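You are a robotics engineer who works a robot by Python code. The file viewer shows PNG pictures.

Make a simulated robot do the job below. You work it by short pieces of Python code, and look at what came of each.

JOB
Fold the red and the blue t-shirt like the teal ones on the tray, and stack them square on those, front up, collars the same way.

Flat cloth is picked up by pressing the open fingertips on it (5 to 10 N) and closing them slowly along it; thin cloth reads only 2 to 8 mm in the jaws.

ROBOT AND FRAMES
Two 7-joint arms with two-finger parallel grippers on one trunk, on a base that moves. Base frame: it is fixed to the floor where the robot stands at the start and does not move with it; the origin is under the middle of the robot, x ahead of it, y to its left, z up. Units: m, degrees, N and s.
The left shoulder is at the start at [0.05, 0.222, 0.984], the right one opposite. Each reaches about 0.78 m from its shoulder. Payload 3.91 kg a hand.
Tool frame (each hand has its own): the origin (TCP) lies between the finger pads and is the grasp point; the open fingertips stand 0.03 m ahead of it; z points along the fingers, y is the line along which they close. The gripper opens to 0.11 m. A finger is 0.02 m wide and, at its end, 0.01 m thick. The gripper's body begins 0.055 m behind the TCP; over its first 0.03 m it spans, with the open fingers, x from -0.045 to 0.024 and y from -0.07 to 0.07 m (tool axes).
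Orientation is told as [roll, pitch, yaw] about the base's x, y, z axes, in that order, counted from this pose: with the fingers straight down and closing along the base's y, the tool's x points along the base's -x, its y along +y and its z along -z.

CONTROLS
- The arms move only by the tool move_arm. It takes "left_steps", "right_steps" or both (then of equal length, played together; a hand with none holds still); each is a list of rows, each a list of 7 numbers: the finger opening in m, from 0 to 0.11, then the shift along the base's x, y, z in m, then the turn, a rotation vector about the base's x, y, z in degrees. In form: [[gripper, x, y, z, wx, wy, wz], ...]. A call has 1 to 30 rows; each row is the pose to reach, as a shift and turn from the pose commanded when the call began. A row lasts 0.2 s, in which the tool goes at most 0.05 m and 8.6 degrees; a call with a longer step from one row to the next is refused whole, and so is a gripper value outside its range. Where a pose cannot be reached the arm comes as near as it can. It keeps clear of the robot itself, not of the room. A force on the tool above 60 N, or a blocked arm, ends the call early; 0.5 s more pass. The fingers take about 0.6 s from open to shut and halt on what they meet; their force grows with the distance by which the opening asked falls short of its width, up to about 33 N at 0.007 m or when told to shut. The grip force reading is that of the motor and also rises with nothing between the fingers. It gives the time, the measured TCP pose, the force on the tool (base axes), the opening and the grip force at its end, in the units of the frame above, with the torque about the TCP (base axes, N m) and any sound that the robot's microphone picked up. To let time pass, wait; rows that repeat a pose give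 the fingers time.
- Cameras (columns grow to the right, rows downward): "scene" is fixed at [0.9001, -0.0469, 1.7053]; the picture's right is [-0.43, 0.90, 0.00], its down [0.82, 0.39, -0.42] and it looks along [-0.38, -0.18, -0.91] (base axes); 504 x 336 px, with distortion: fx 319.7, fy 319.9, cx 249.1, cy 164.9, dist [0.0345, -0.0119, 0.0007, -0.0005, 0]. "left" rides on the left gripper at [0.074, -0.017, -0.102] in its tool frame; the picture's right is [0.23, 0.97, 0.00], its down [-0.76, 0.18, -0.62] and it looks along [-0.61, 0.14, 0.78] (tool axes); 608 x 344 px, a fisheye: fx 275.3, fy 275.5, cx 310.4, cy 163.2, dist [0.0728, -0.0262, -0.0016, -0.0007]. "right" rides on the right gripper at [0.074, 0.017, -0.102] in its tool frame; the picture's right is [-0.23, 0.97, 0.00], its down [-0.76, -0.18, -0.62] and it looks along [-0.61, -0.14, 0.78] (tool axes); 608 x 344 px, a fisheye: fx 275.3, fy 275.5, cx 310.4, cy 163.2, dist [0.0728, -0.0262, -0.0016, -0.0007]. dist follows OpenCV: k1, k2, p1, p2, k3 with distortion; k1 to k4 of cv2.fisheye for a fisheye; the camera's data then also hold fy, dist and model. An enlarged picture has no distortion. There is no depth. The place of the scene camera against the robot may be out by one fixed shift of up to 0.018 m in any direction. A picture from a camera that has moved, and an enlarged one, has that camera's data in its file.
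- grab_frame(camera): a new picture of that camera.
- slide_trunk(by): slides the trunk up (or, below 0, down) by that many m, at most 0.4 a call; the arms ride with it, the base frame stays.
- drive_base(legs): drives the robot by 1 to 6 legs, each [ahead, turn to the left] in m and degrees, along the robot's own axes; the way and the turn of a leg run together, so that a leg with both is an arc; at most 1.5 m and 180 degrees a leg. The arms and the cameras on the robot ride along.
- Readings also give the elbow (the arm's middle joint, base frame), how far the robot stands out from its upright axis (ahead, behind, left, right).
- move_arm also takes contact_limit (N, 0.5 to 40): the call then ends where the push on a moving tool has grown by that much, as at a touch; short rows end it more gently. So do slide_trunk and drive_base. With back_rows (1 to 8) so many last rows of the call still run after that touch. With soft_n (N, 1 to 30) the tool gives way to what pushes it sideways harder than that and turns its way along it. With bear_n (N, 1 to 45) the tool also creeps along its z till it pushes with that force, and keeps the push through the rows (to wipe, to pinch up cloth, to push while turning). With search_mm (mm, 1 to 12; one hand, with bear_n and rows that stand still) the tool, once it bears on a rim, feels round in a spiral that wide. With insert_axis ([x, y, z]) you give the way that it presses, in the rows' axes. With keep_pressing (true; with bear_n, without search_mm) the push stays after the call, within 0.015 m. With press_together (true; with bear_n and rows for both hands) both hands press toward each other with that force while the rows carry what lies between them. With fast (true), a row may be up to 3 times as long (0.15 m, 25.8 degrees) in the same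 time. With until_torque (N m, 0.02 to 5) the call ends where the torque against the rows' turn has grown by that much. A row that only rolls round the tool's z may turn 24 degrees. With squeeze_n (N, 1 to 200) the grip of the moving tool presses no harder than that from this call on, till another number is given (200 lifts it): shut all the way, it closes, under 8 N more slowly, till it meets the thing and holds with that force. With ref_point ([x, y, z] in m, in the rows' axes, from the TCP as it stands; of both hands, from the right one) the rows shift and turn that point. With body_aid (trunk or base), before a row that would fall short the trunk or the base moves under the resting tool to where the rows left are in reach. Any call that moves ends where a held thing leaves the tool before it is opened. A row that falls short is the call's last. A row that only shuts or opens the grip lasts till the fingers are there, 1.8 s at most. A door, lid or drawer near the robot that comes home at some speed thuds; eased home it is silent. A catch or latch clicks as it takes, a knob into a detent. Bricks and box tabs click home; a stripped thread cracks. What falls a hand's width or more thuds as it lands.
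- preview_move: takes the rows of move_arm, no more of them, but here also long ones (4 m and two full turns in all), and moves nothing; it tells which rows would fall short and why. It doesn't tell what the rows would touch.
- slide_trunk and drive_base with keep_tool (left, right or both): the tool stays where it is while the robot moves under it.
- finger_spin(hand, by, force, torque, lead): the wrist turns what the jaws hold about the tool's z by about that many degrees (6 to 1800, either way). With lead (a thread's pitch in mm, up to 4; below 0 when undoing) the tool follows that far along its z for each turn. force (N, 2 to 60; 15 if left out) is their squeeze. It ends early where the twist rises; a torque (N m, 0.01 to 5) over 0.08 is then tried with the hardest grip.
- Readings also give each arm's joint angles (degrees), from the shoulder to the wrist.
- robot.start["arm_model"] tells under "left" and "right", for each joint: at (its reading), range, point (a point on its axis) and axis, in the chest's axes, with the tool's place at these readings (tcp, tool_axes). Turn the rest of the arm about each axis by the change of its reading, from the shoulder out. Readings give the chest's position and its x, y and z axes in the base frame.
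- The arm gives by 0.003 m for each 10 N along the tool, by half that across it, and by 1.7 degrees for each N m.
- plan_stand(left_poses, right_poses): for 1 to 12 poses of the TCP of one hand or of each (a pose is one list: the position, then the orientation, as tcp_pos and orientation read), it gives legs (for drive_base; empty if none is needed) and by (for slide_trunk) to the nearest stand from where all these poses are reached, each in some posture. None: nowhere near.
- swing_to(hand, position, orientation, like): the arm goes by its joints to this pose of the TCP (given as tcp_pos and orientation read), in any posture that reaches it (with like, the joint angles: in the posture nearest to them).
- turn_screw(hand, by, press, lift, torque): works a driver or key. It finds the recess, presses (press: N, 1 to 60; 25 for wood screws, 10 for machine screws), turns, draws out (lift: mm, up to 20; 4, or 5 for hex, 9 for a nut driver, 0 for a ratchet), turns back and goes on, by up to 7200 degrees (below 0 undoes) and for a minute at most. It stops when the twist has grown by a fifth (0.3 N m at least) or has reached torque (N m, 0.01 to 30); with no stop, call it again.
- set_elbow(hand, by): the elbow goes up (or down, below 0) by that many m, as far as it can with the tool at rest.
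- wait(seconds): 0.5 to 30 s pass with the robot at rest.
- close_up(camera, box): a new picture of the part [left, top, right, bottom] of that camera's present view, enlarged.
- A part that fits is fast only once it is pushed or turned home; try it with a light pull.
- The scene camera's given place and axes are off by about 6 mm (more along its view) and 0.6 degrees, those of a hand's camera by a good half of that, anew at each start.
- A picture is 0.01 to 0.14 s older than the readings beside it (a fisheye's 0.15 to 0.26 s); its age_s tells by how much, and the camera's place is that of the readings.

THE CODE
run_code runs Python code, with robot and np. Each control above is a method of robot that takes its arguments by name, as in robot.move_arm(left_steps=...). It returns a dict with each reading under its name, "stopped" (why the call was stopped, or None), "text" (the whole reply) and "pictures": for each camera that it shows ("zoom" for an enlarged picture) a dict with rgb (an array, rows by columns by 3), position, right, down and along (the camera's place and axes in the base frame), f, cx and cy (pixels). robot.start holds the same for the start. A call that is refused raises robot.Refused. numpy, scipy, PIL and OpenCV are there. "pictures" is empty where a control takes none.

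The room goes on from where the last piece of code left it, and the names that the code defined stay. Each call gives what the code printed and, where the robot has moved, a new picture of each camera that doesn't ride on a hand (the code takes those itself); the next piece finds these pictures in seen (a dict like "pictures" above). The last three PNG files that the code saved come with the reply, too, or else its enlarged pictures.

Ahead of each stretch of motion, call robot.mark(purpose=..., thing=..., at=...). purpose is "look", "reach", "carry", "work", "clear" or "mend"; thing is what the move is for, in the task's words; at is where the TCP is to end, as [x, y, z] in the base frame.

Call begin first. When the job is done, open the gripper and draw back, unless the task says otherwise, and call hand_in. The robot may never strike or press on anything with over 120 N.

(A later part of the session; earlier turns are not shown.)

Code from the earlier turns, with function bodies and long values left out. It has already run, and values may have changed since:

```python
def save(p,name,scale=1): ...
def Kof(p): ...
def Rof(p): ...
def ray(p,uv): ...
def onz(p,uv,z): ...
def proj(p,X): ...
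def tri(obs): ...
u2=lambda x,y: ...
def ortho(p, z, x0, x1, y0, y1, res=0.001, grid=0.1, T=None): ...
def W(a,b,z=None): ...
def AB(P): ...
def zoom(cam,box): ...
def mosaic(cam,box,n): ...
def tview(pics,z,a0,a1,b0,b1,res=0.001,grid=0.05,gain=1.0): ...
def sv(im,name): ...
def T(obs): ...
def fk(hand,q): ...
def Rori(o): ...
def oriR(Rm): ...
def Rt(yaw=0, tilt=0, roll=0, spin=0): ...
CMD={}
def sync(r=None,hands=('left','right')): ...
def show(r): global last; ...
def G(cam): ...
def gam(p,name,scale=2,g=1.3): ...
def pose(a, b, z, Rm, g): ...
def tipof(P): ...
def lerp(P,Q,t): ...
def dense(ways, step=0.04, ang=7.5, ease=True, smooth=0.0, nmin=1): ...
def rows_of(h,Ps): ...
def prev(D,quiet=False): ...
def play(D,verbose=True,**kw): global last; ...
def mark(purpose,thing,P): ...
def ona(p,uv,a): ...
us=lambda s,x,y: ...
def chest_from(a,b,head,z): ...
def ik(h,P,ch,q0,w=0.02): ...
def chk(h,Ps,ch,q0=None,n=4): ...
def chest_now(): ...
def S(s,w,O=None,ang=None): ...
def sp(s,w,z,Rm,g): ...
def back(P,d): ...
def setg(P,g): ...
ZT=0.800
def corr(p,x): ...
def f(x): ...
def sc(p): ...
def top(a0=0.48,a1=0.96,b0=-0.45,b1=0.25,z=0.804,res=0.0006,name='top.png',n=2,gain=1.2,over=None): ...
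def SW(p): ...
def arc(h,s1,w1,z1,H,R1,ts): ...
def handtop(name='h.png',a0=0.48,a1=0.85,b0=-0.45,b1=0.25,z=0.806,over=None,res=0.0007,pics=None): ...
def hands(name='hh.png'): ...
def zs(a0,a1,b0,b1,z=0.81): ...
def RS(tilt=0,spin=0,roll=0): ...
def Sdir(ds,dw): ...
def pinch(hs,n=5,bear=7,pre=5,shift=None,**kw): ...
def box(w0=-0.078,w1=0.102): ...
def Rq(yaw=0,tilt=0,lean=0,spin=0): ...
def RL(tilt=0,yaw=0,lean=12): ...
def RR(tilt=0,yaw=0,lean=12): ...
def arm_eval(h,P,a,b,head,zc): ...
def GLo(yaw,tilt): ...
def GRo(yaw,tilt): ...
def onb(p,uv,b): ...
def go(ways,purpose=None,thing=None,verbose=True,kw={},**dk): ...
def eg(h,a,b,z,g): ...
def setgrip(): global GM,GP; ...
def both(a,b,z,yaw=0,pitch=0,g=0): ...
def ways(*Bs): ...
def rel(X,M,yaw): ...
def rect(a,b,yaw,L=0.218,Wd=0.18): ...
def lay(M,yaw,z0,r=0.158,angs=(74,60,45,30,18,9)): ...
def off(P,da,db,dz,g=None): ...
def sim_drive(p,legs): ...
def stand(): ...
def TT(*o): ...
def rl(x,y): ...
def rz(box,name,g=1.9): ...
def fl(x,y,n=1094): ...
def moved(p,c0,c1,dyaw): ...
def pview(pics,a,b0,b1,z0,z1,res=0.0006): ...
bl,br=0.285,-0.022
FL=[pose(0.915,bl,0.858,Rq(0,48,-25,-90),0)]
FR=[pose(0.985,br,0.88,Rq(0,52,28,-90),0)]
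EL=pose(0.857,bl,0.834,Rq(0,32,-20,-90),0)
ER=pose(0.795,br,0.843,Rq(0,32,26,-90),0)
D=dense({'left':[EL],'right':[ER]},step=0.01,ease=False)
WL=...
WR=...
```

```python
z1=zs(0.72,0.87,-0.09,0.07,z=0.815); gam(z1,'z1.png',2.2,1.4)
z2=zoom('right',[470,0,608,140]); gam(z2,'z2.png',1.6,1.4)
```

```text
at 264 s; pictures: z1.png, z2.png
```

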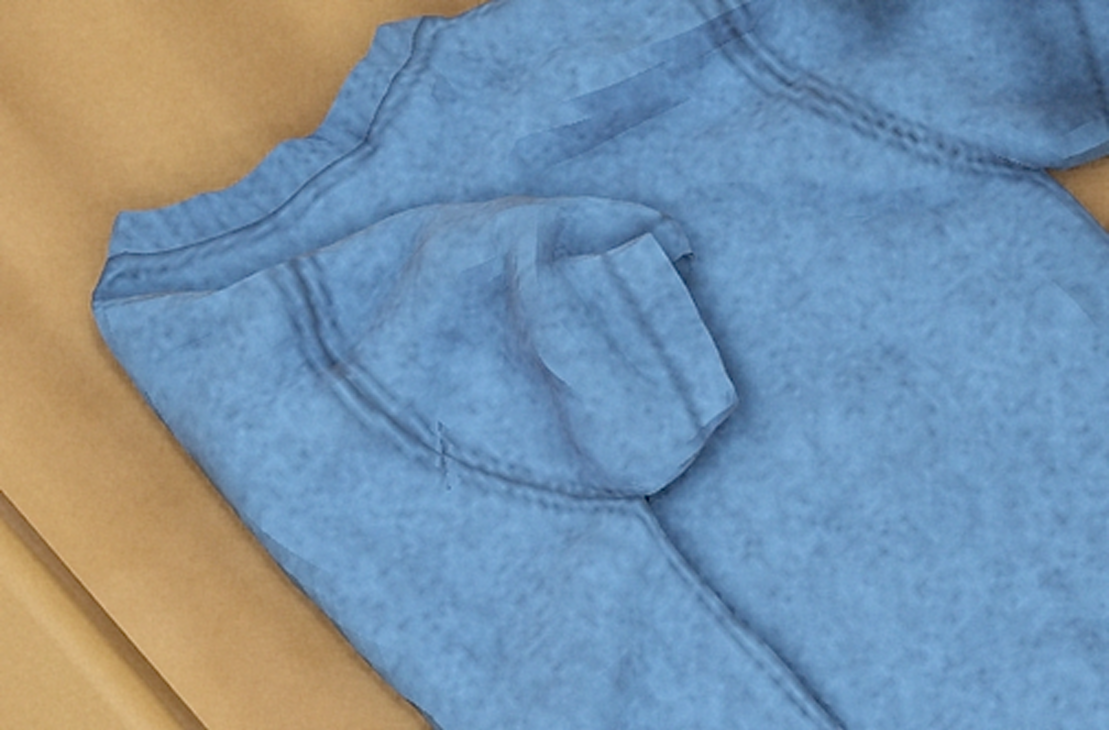

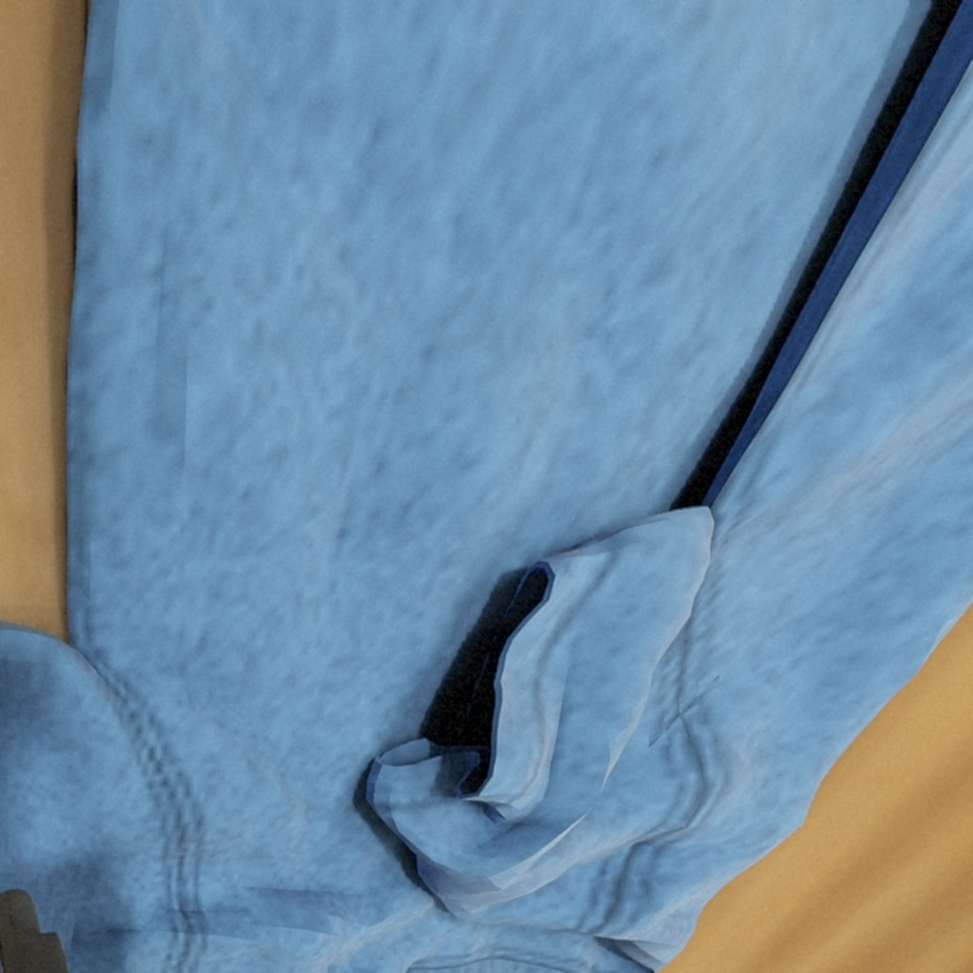

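```python
GL=pose(0.676,0.283,ZT+0.003,Rq(0,0,0,-90),0.028); GR=pose(0.598,-0.014,ZT+0.003,Rq(0,0,0,-85),0.030)
mark('reach','blue t-shirt, near sleeve and hem corner',GR)
r=robot.drive_base(legs=[[0.07,-7]],keep_tool='both'); show(r); sync(r); print(stand())
go({'left':[back(GL,0.02),back(GL,0.005)],'right':[back(GR,0.02),back(GR,0.005)]},'reach','blue t-shirt, near sleeve and hem corner',step=0.02)
pL,pR=hands(); handtop(a0=0.52,a1=0.80,b0=-0.15,b1=0.40,z=0.803,pics=(pL,pR),res=0.0005)
```

```text
t 266.6 stopped None base [0.3229, 0.012, -20.1] chest z 1.0531 out [0.43, 0.29, 0.49, 0.43]
  left ab [0.6765 0.2814 0.8809] tip [0.6766 0.2814 0.8509] z [ 0. -0. -1.] F [-0.7, 0.5, 0.1] w 0.0363 g 0.0 q [80.0, 47.2, -74.8, 119.2, 87.8, -100.0, -18.9] elb [0.57 0.54 1.02]
  right ab [ 0.5956 -0.0093  0.8811] tip [ 0.5958 -0.0094  0.8511] z [ 0.01 -0.   -1.  ] F [-2.4, -1.5, 0.3] w 0.0339 g 0.1 q [135.3, 30.5, -132.3, 134.3, 110.6, -54.9, 172.4] elb [ 0.54 -0.24  1.23]
(np.float64(0.30024837142408484), np.float64(0.11941241751670881), np.float64(-0.5400000000000027))
t 268.0 stopped None base [0.3229, 0.012, -20.1] chest z 1.0531 out [0.43, 0.29, 0.49, 0.42]
  left ab [0.6759 0.2831 0.8378] tip [0.676  0.2831 0.8078] z [ 0. -0. -1.] F [0.8, -0.7, 1.0] w 0.0281 g 0.0 q [75.0, 47.9, -77.7, 119.3, 81.7, -95.6, -20.0] elb [0.56 0.55 1.  ]
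  right ab [ 0.598  -0.0137  0.8382] tip [ 0.5979 -0.0136  0.8082] z [-0.  0. -1.] F [-2.0, 0.1, 1.3] w 0.0281 g 0.1 q [128.7, 28.8, -136.4, 133.8, 101.2, -50.3, 171.8] elb [ 0.57 -0.24  1.21]
["left joints allow a turn about the tool's z of: [150.0, -190.0]", "right joints allow a turn about the tool's z of: [0.0, -340.0]", 'stops so far: 1']
at 268 s; pictures: scene, hh.png, h.png
```

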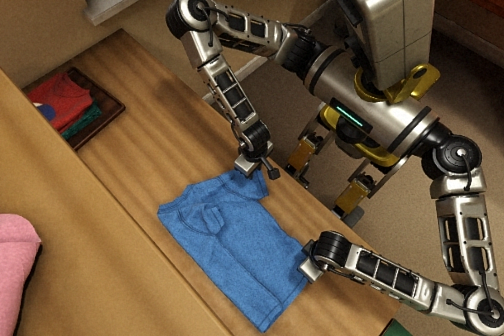

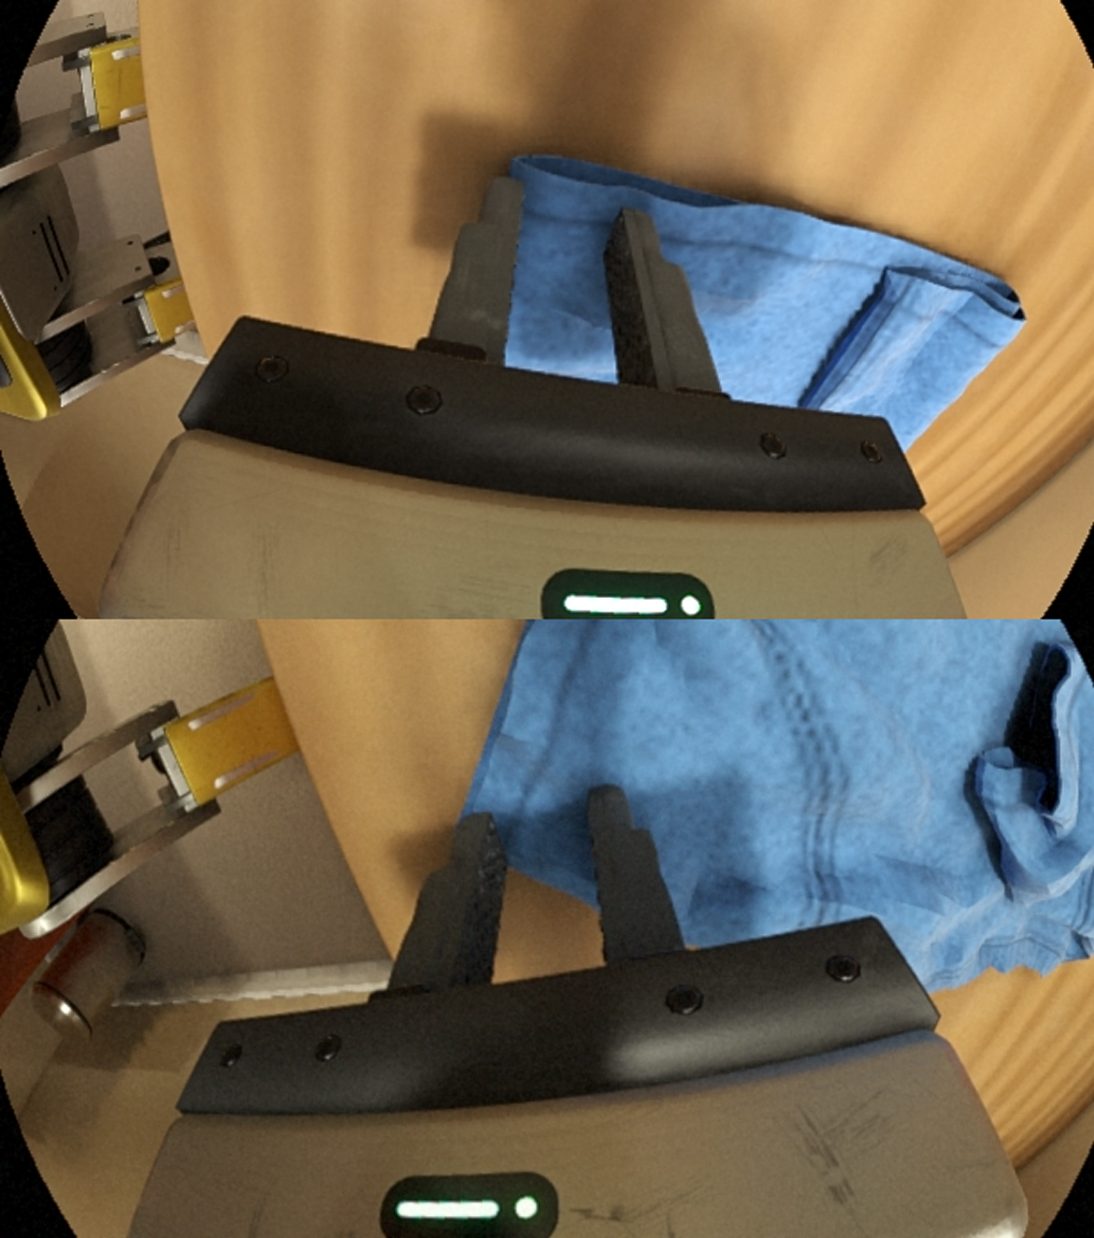

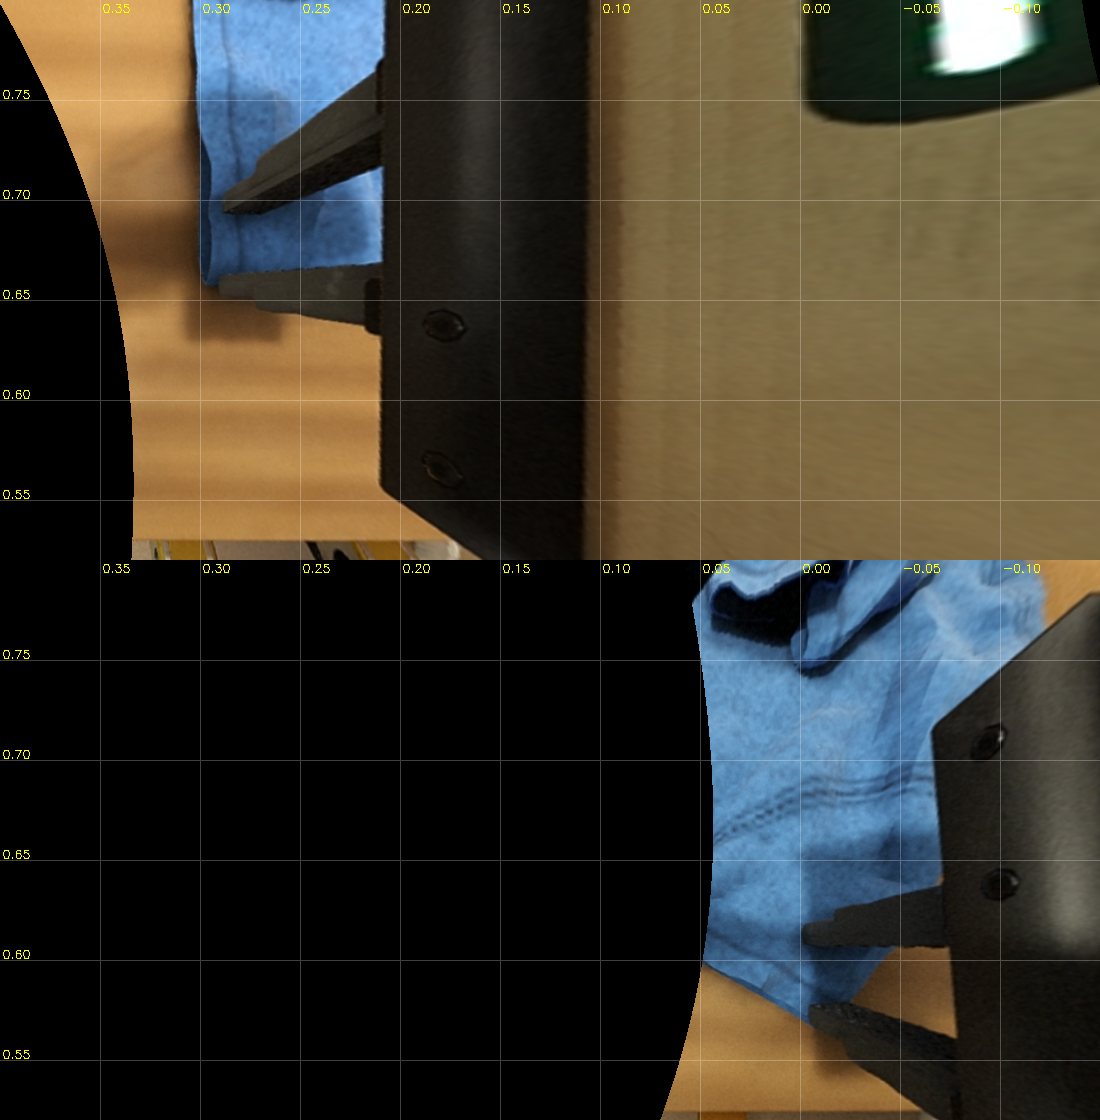

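```python
CM=CMD['left']
mark('reach','blue t-shirt, near sleeve and hem corner',GR)
r=play({'left':[off(CM,0.003,0,-0.001)],'right':[off(CMD['right'],0.001,0,-0.001)]},verbose=False)
sh=W(0.012,0,0)
r=pinch(['left','right'],shift={'left':sh,'right':sh})
pL,pR=hands(); pics=top(0.52,0.96,-0.22,0.40,z=0.808)
```

```text
["left joints allow a turn about the tool's z of: [150.0, -190.0]", "right joints allow a turn about the tool's z of: [0.0, -340.0]", 'stops so far: 1']
t 276.0 stopped None base [0.3229, 0.012, -20.1] chest z 1.0532 out [0.44, 0.29, 0.49, 0.42]
  left ab [0.6902 0.283  0.8325] tip [0.6903 0.283  0.8025] z [ 0.01 -0.   -1.  ] F [0.2, 0.4, 6.9] w 0.0047 g 7.9 q [74.6, 46.6, -78.0, 115.9, 80.6, -95.1, -22.1] elb [0.56 0.54 1.  ]
  right ab [ 0.6102 -0.0139  0.8324] tip [ 0.6102 -0.0138  0.8024] z [ 0.    0.01 -1.  ] F [-2.9, -0.5, 7.0] w 0.002 g 32.8 q [126.9, 28.8, -136.7, 131.2, 100.7, -50.3, 169.9] elb [ 0.57 -0.24  1.2 ]
["left joints allow a turn about the tool's z of: [150.0, -200.0]", "right joints allow a turn about the tool's z of: [0.0, -340.0]", 'stops so far: 1']
at 276 s; pictures: scene, hh.png, top.png
```

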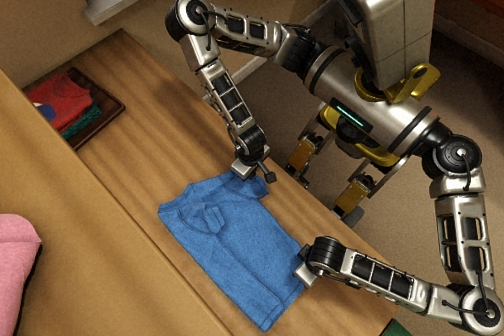

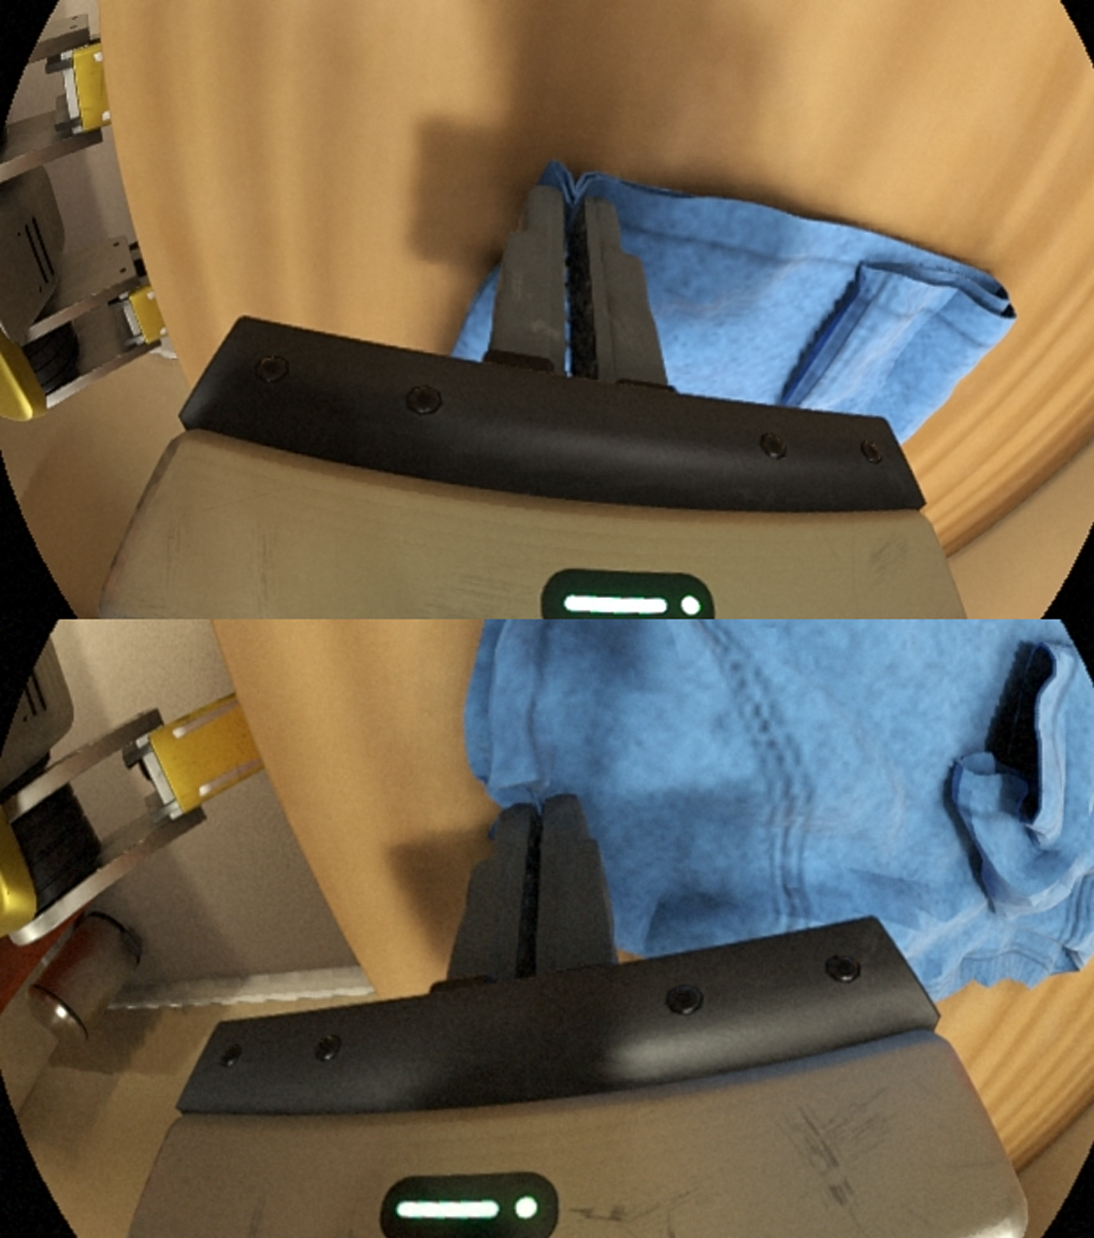

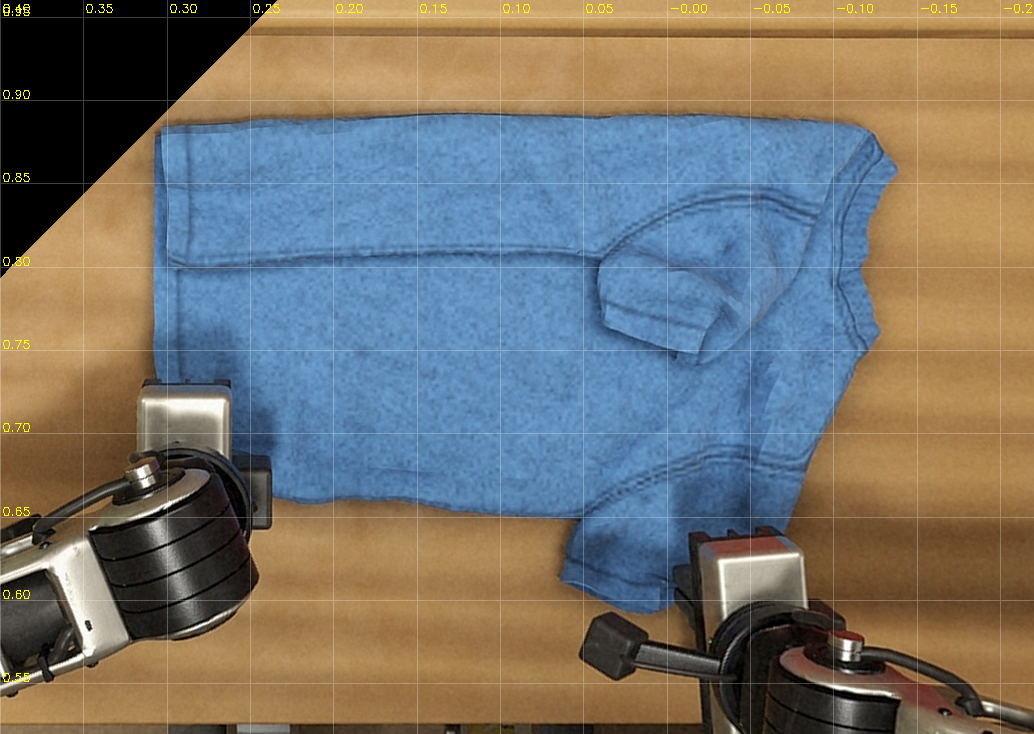

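```python
bl,br=0.283,-0.014
WL=[pose(0.694,bl,0.814,Rq(0,-4,0,-90),0),pose(0.706,bl,0.827,Rq(0,-11,0,-90),0),pose(0.723,bl,0.832,Rq(0,-19,0,-90),0),pose(0.738,bl,0.829,Rq(0,-26,0,-90),0)]
WR=[pose(0.635,br,0.855,Rq(0,-3,0,-85),0),pose(0.69,br,0.893,Rq(0,-8,0,-85),0),pose(0.753,br,0.89,Rq(0,-14,0,-85),0),pose(0.793,br,0.858,Rq(0,-18,0,-85),0)]
go({'left':WL,'right':WR},'work','blue t-shirt, fold the near side in',step=0.022,smooth=1.0)
ov=[[(0.889,-0.15),(0.889,0.33)],[(0.721,-0.15),(0.721,0.33)]]
pics=top(0.58,0.96,-0.22,0.40,z=0.808,over=ov); pL,pR=hands(); handtop(a0=0.62,a1=0.92,b0=-0.17,b1=0.36,z=0.808,pics=(pL,pR),res=0.0005,over=ov)
```

```text
t 279.2 stopped None base [0.3229, 0.012, -20.1] chest z 1.0533 out [0.62, 0.29, 0.42, 0.36]
  left ab [0.7519 0.2828 0.8554] tip [0.7387 0.2828 0.8285] z [-0.44  0.   -0.9 ] F [1.5, -0.1, -0.2] w 0.0043 g 6.5 q [86.2, 30.4, -89.1, 75.1, 106.1, -106.5, -42.6] elb [0.62 0.47 1.04]
  right ab [ 0.8028 -0.014   0.8866] tip [ 0.7936 -0.0141  0.858 ] z [-0.31 -0.   -0.95] F [-2.2, 0.0, 1.2] w 0.002 g 32.6 q [108.0, 16.0, -122.6, 63.0, 129.4, -89.4, 121.2] elb [ 0.63 -0.17  1.13]
["left joints allow a turn about the tool's z of: [130.0, -220.0]", "right joints allow a turn about the tool's z of: [60.0, -300.0]", 'stops so far: 1']
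at 280 s; pictures: scene, top.png, hh.png, h.png
```

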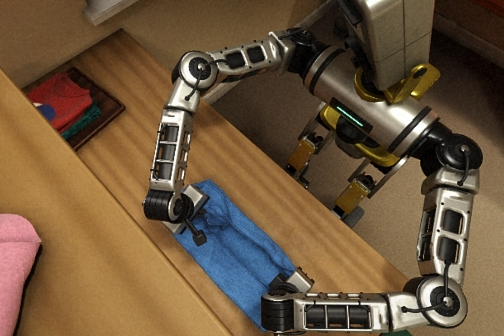

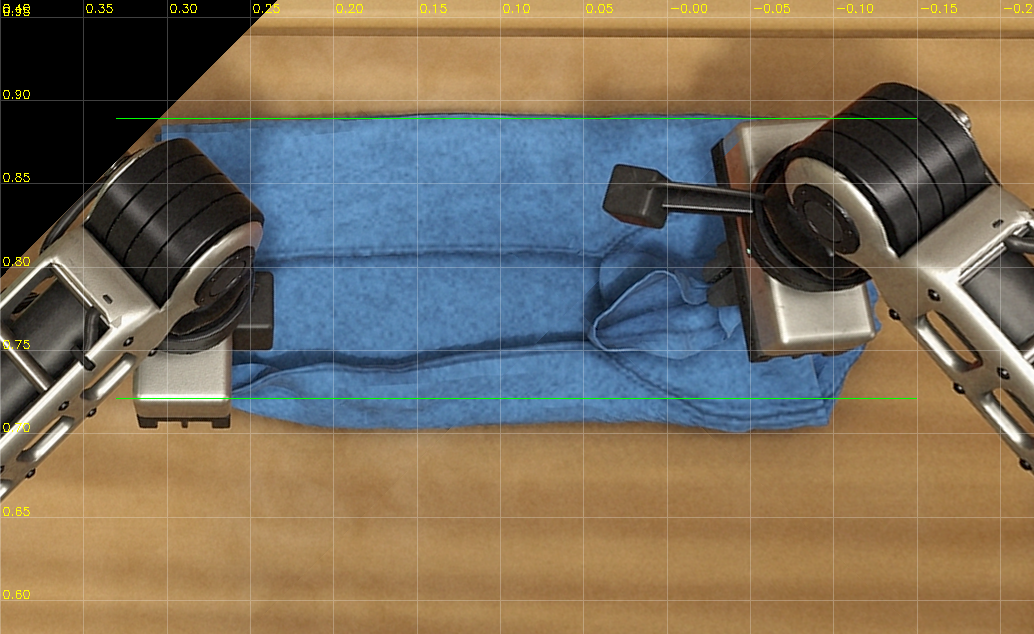

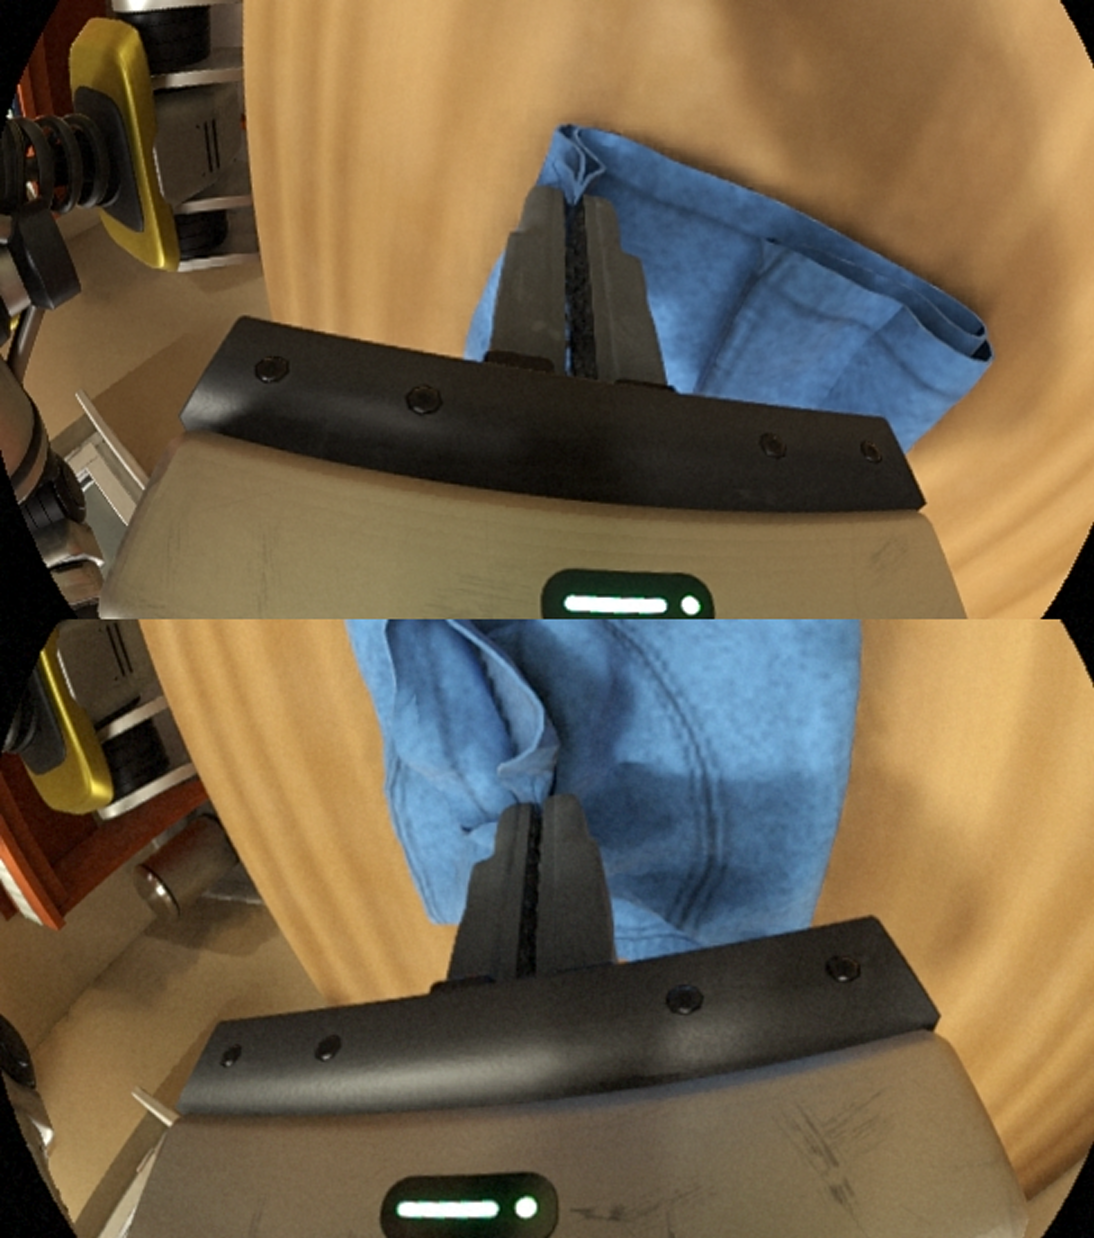

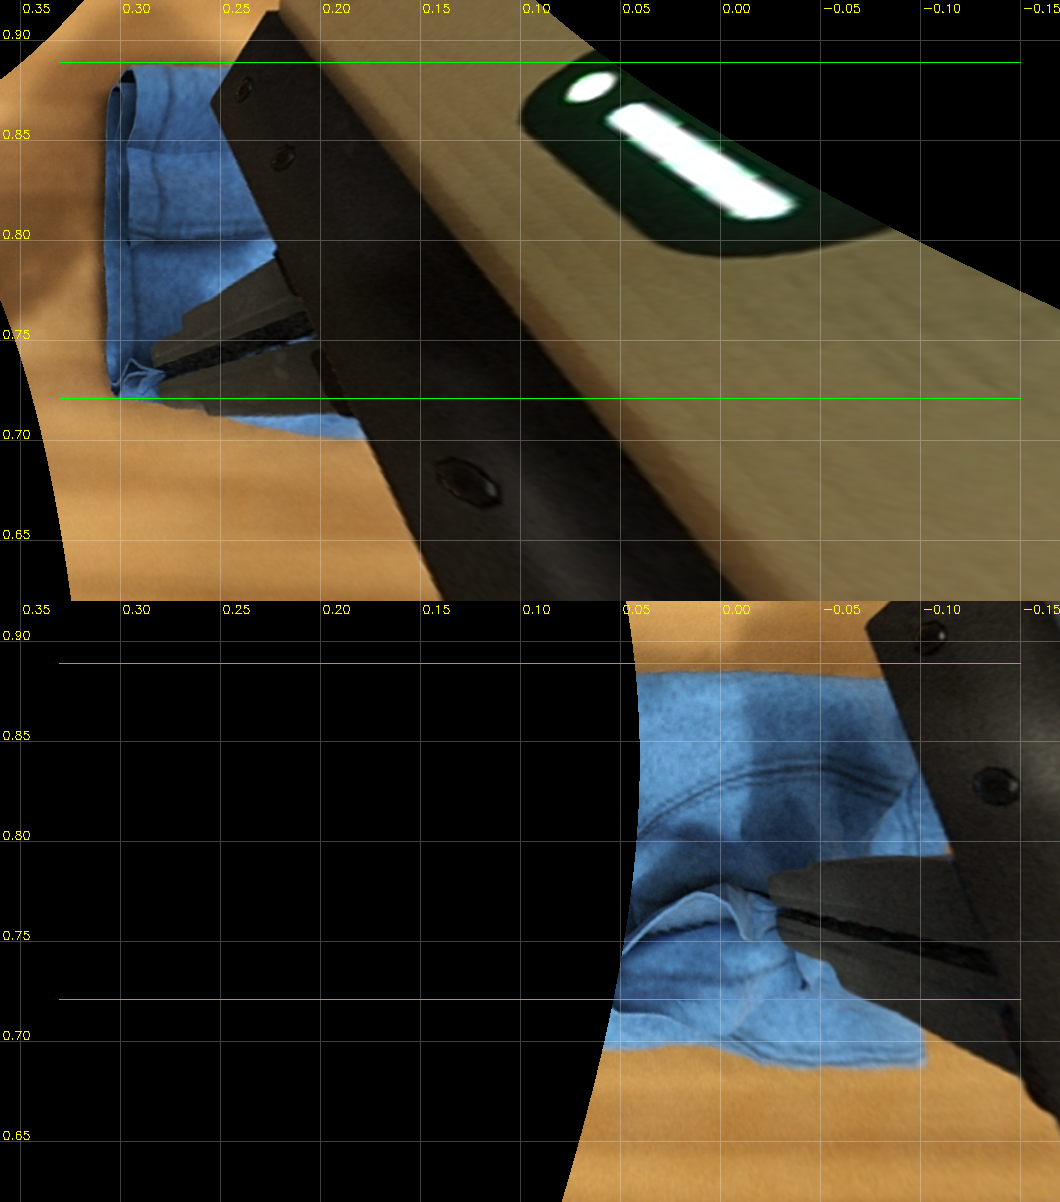

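```python
go({'left':[pose(0.746,bl,0.828,Rq(0,-29,0,-90),0)],'right':[pose(0.828,br,0.853,Rq(0,-17,0,-85),0)]},'work','blue t-shirt, fold the near side in',step=0.012)
pics=top(0.58,0.96,-0.22,0.40,z=0.808,over=ov); pL,pR=hands(); handtop(a0=0.62,a1=0.92,b0=-0.17,b1=0.36,z=0.812,pics=(pL,pR),res=0.0005,over=ov)
```

```text
t 280.9 stopped None base [0.3229, 0.012, -20.1] chest z 1.0467 out [0.65, 0.29, 0.41, 0.33]
  left ab [0.7607 0.283  0.854 ] tip [0.7461 0.283  0.8278] z [-0.48 -0.   -0.87] F [0.7, 0.3, -0.3] w 0.0043 g 6.0 q [89.8, 27.5, -95.0, 68.9, 111.3, -106.7, -46.3] elb [0.62 0.46 1.04]
  right ab [ 0.8377 -0.0139  0.882 ] tip [ 0.829  -0.0142  0.8533] z [-0.29 -0.01 -0.96] F [-2.6, 0.7, 0.5] w 0.002 g 32.9 q [104.1, 10.0, -122.0, 47.5, 128.7, -94.0, 114.7] elb [ 0.64 -0.14  1.11]
["left joints allow a turn about the tool's z of: [120.0, -230.0]", "right joints allow a turn about the tool's z of: [60.0, -290.0]", 'stops so far: 1']
at 281 s; pictures: scene, top.png, hh.png, h.png
```

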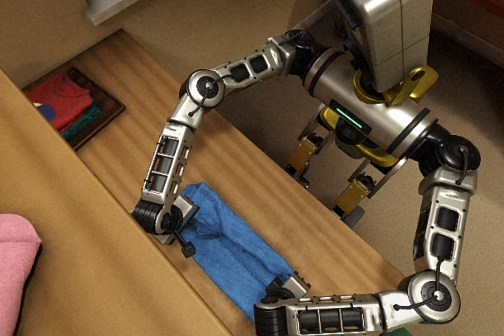

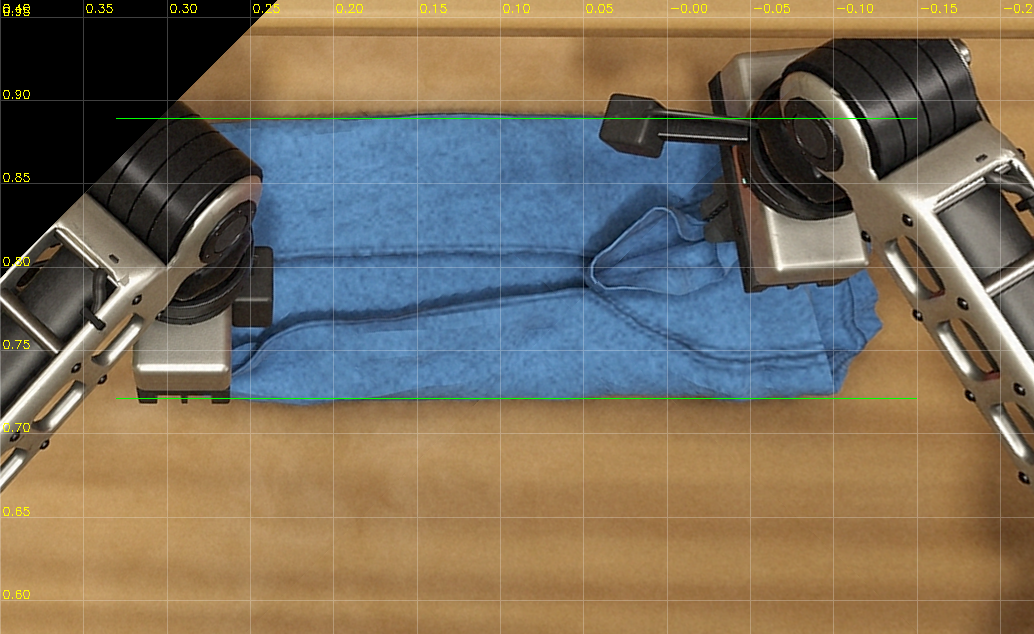

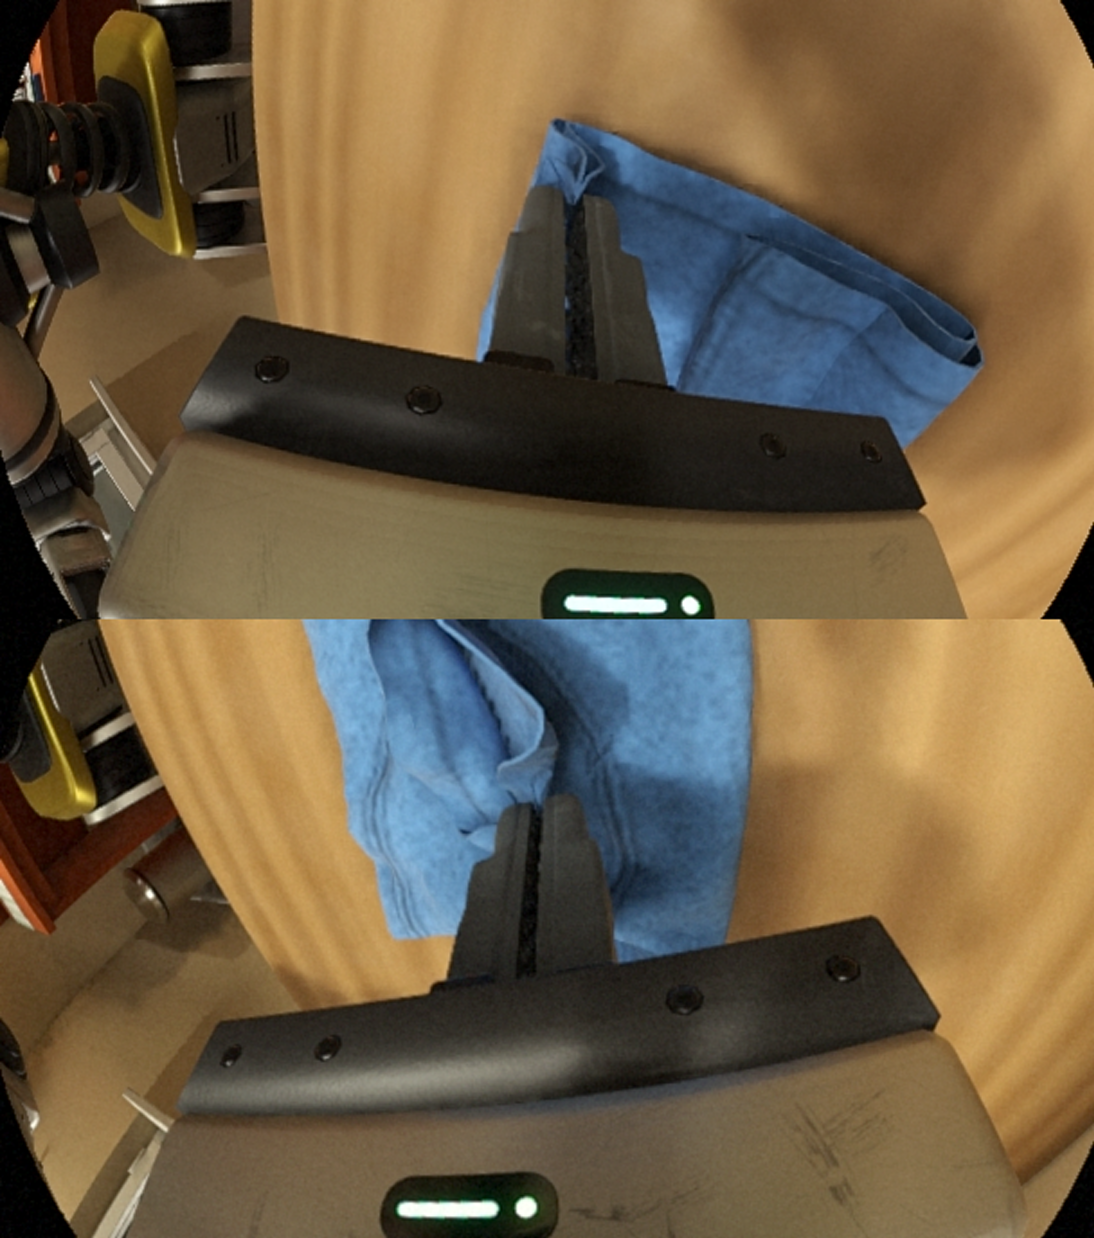

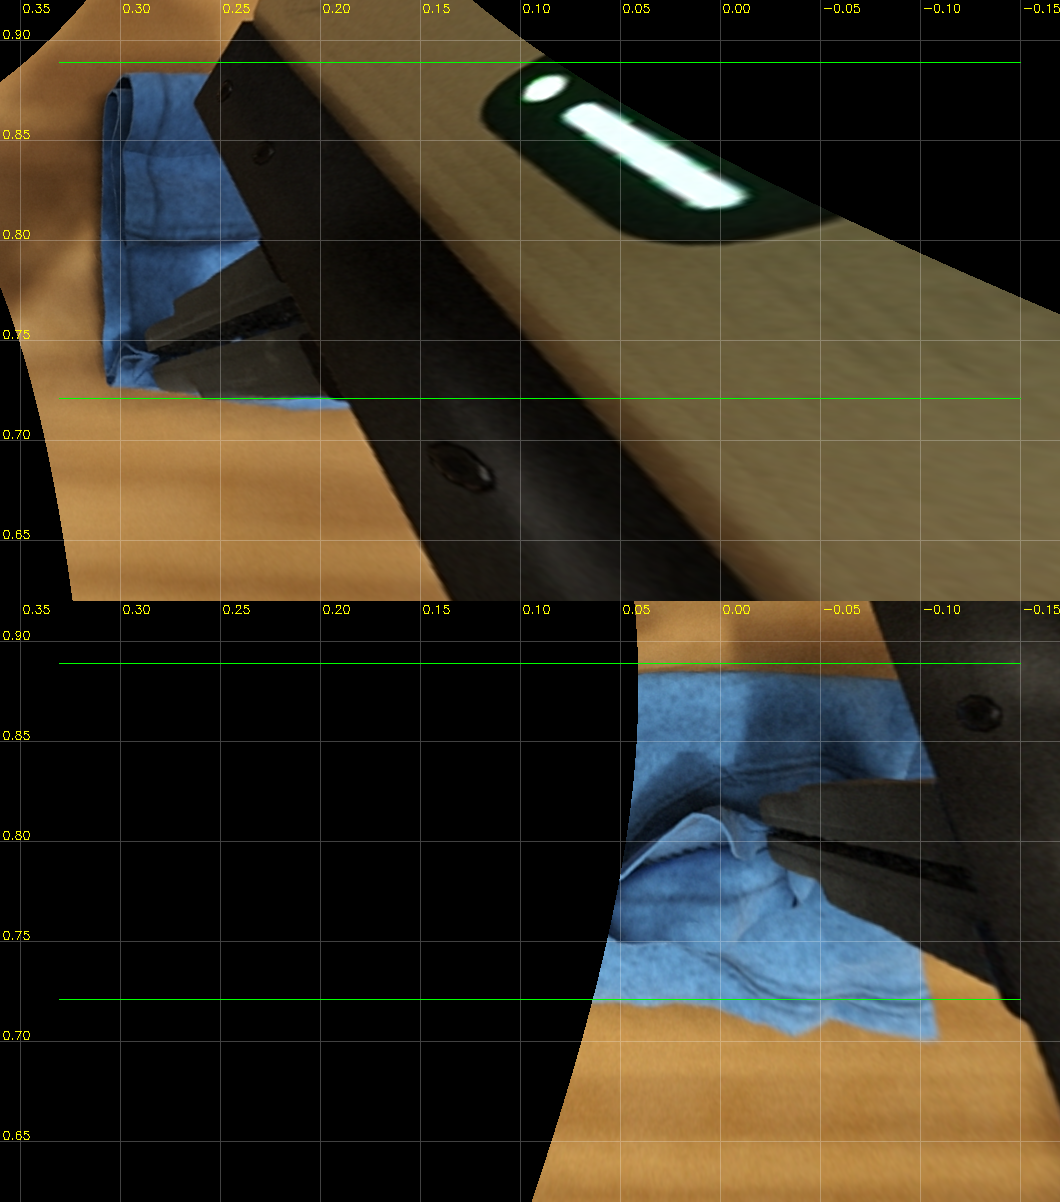

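```python
ER=pose(0.833,br,0.843,Rq(0,-15,0,-85),0); EL=pose(0.748,bl,0.827,Rq(0,-29,0,-90),0)
D={'left':[EL,off(EL,0.009,0,0.005,0.028)],'right':[ER,off(ER,0.007,0,0.002,0.022)]}
mark('work','blue t-shirt, fold the near side in',ER); r=play(D,verbose=False)
WL=[pose(0.785,bl,0.845,Rq(0,-20,0,-90),0.03),pose(0.80,0.30,0.885,Rq(0,-4,-6,-90),0.034),pose(0.76,0.33,0.93,Rq(0,8,-12,-90),0.036)]
WR=[pose(0.862,br,0.857,Rq(0,-7,0,-85),0.024),pose(0.865,0.0,0.895,Rq(0,5,0,-87),0.05),pose(0.82,0.04,0.92,Rq(0,8,0,-90),0.09)]
go({'left':WL,'right':WR},'clear','blue t-shirt, near side',step=0.025,smooth=0.8)
pics=top(0.58,0.96,-0.22,0.40,z=0.808,over=ov); pL,pR=hands()
```

```text
["left joints allow a turn about the tool's z of: [120.0, -230.0]", "right joints allow a turn about the tool's z of: [60.0, -290.0]", 'stops so far: 1']
t 284.4 stopped None base [0.3229, 0.0119, -20.1] chest z 1.0468 out [0.58, 0.29, 0.52, 0.36]
  left ab [0.7567 0.3362 0.9584] tip [0.7606 0.3299 0.9293] z [ 0.13 -0.21 -0.97] F [-0.8, -0.2, -1.9] w 0.0343 g 0.0 q [101.2, 56.1, -86.2, 103.4, 101.6, -87.0, -42.0] elb [0.53 0.58 1.08]
  right ab [0.8168 0.0399 0.9491] tip [0.8208 0.0396 0.9194] z [ 0.13 -0.01 -0.99] F [-1.1, -0.8, 0.3] w 0.0901 g 0.1 q [122.8, 15.0, -122.9, 79.9, 119.8, -71.6, 142.4] elb [ 0.6  -0.17  1.2 ]
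["left joints allow a turn about the tool's z of: [130.0, -210.0]", "right joints allow a turn about the tool's z of: [40.0, -320.0]", 'stops so far: 1']
at 284 s; pictures: scene, top.png, hh.png
```

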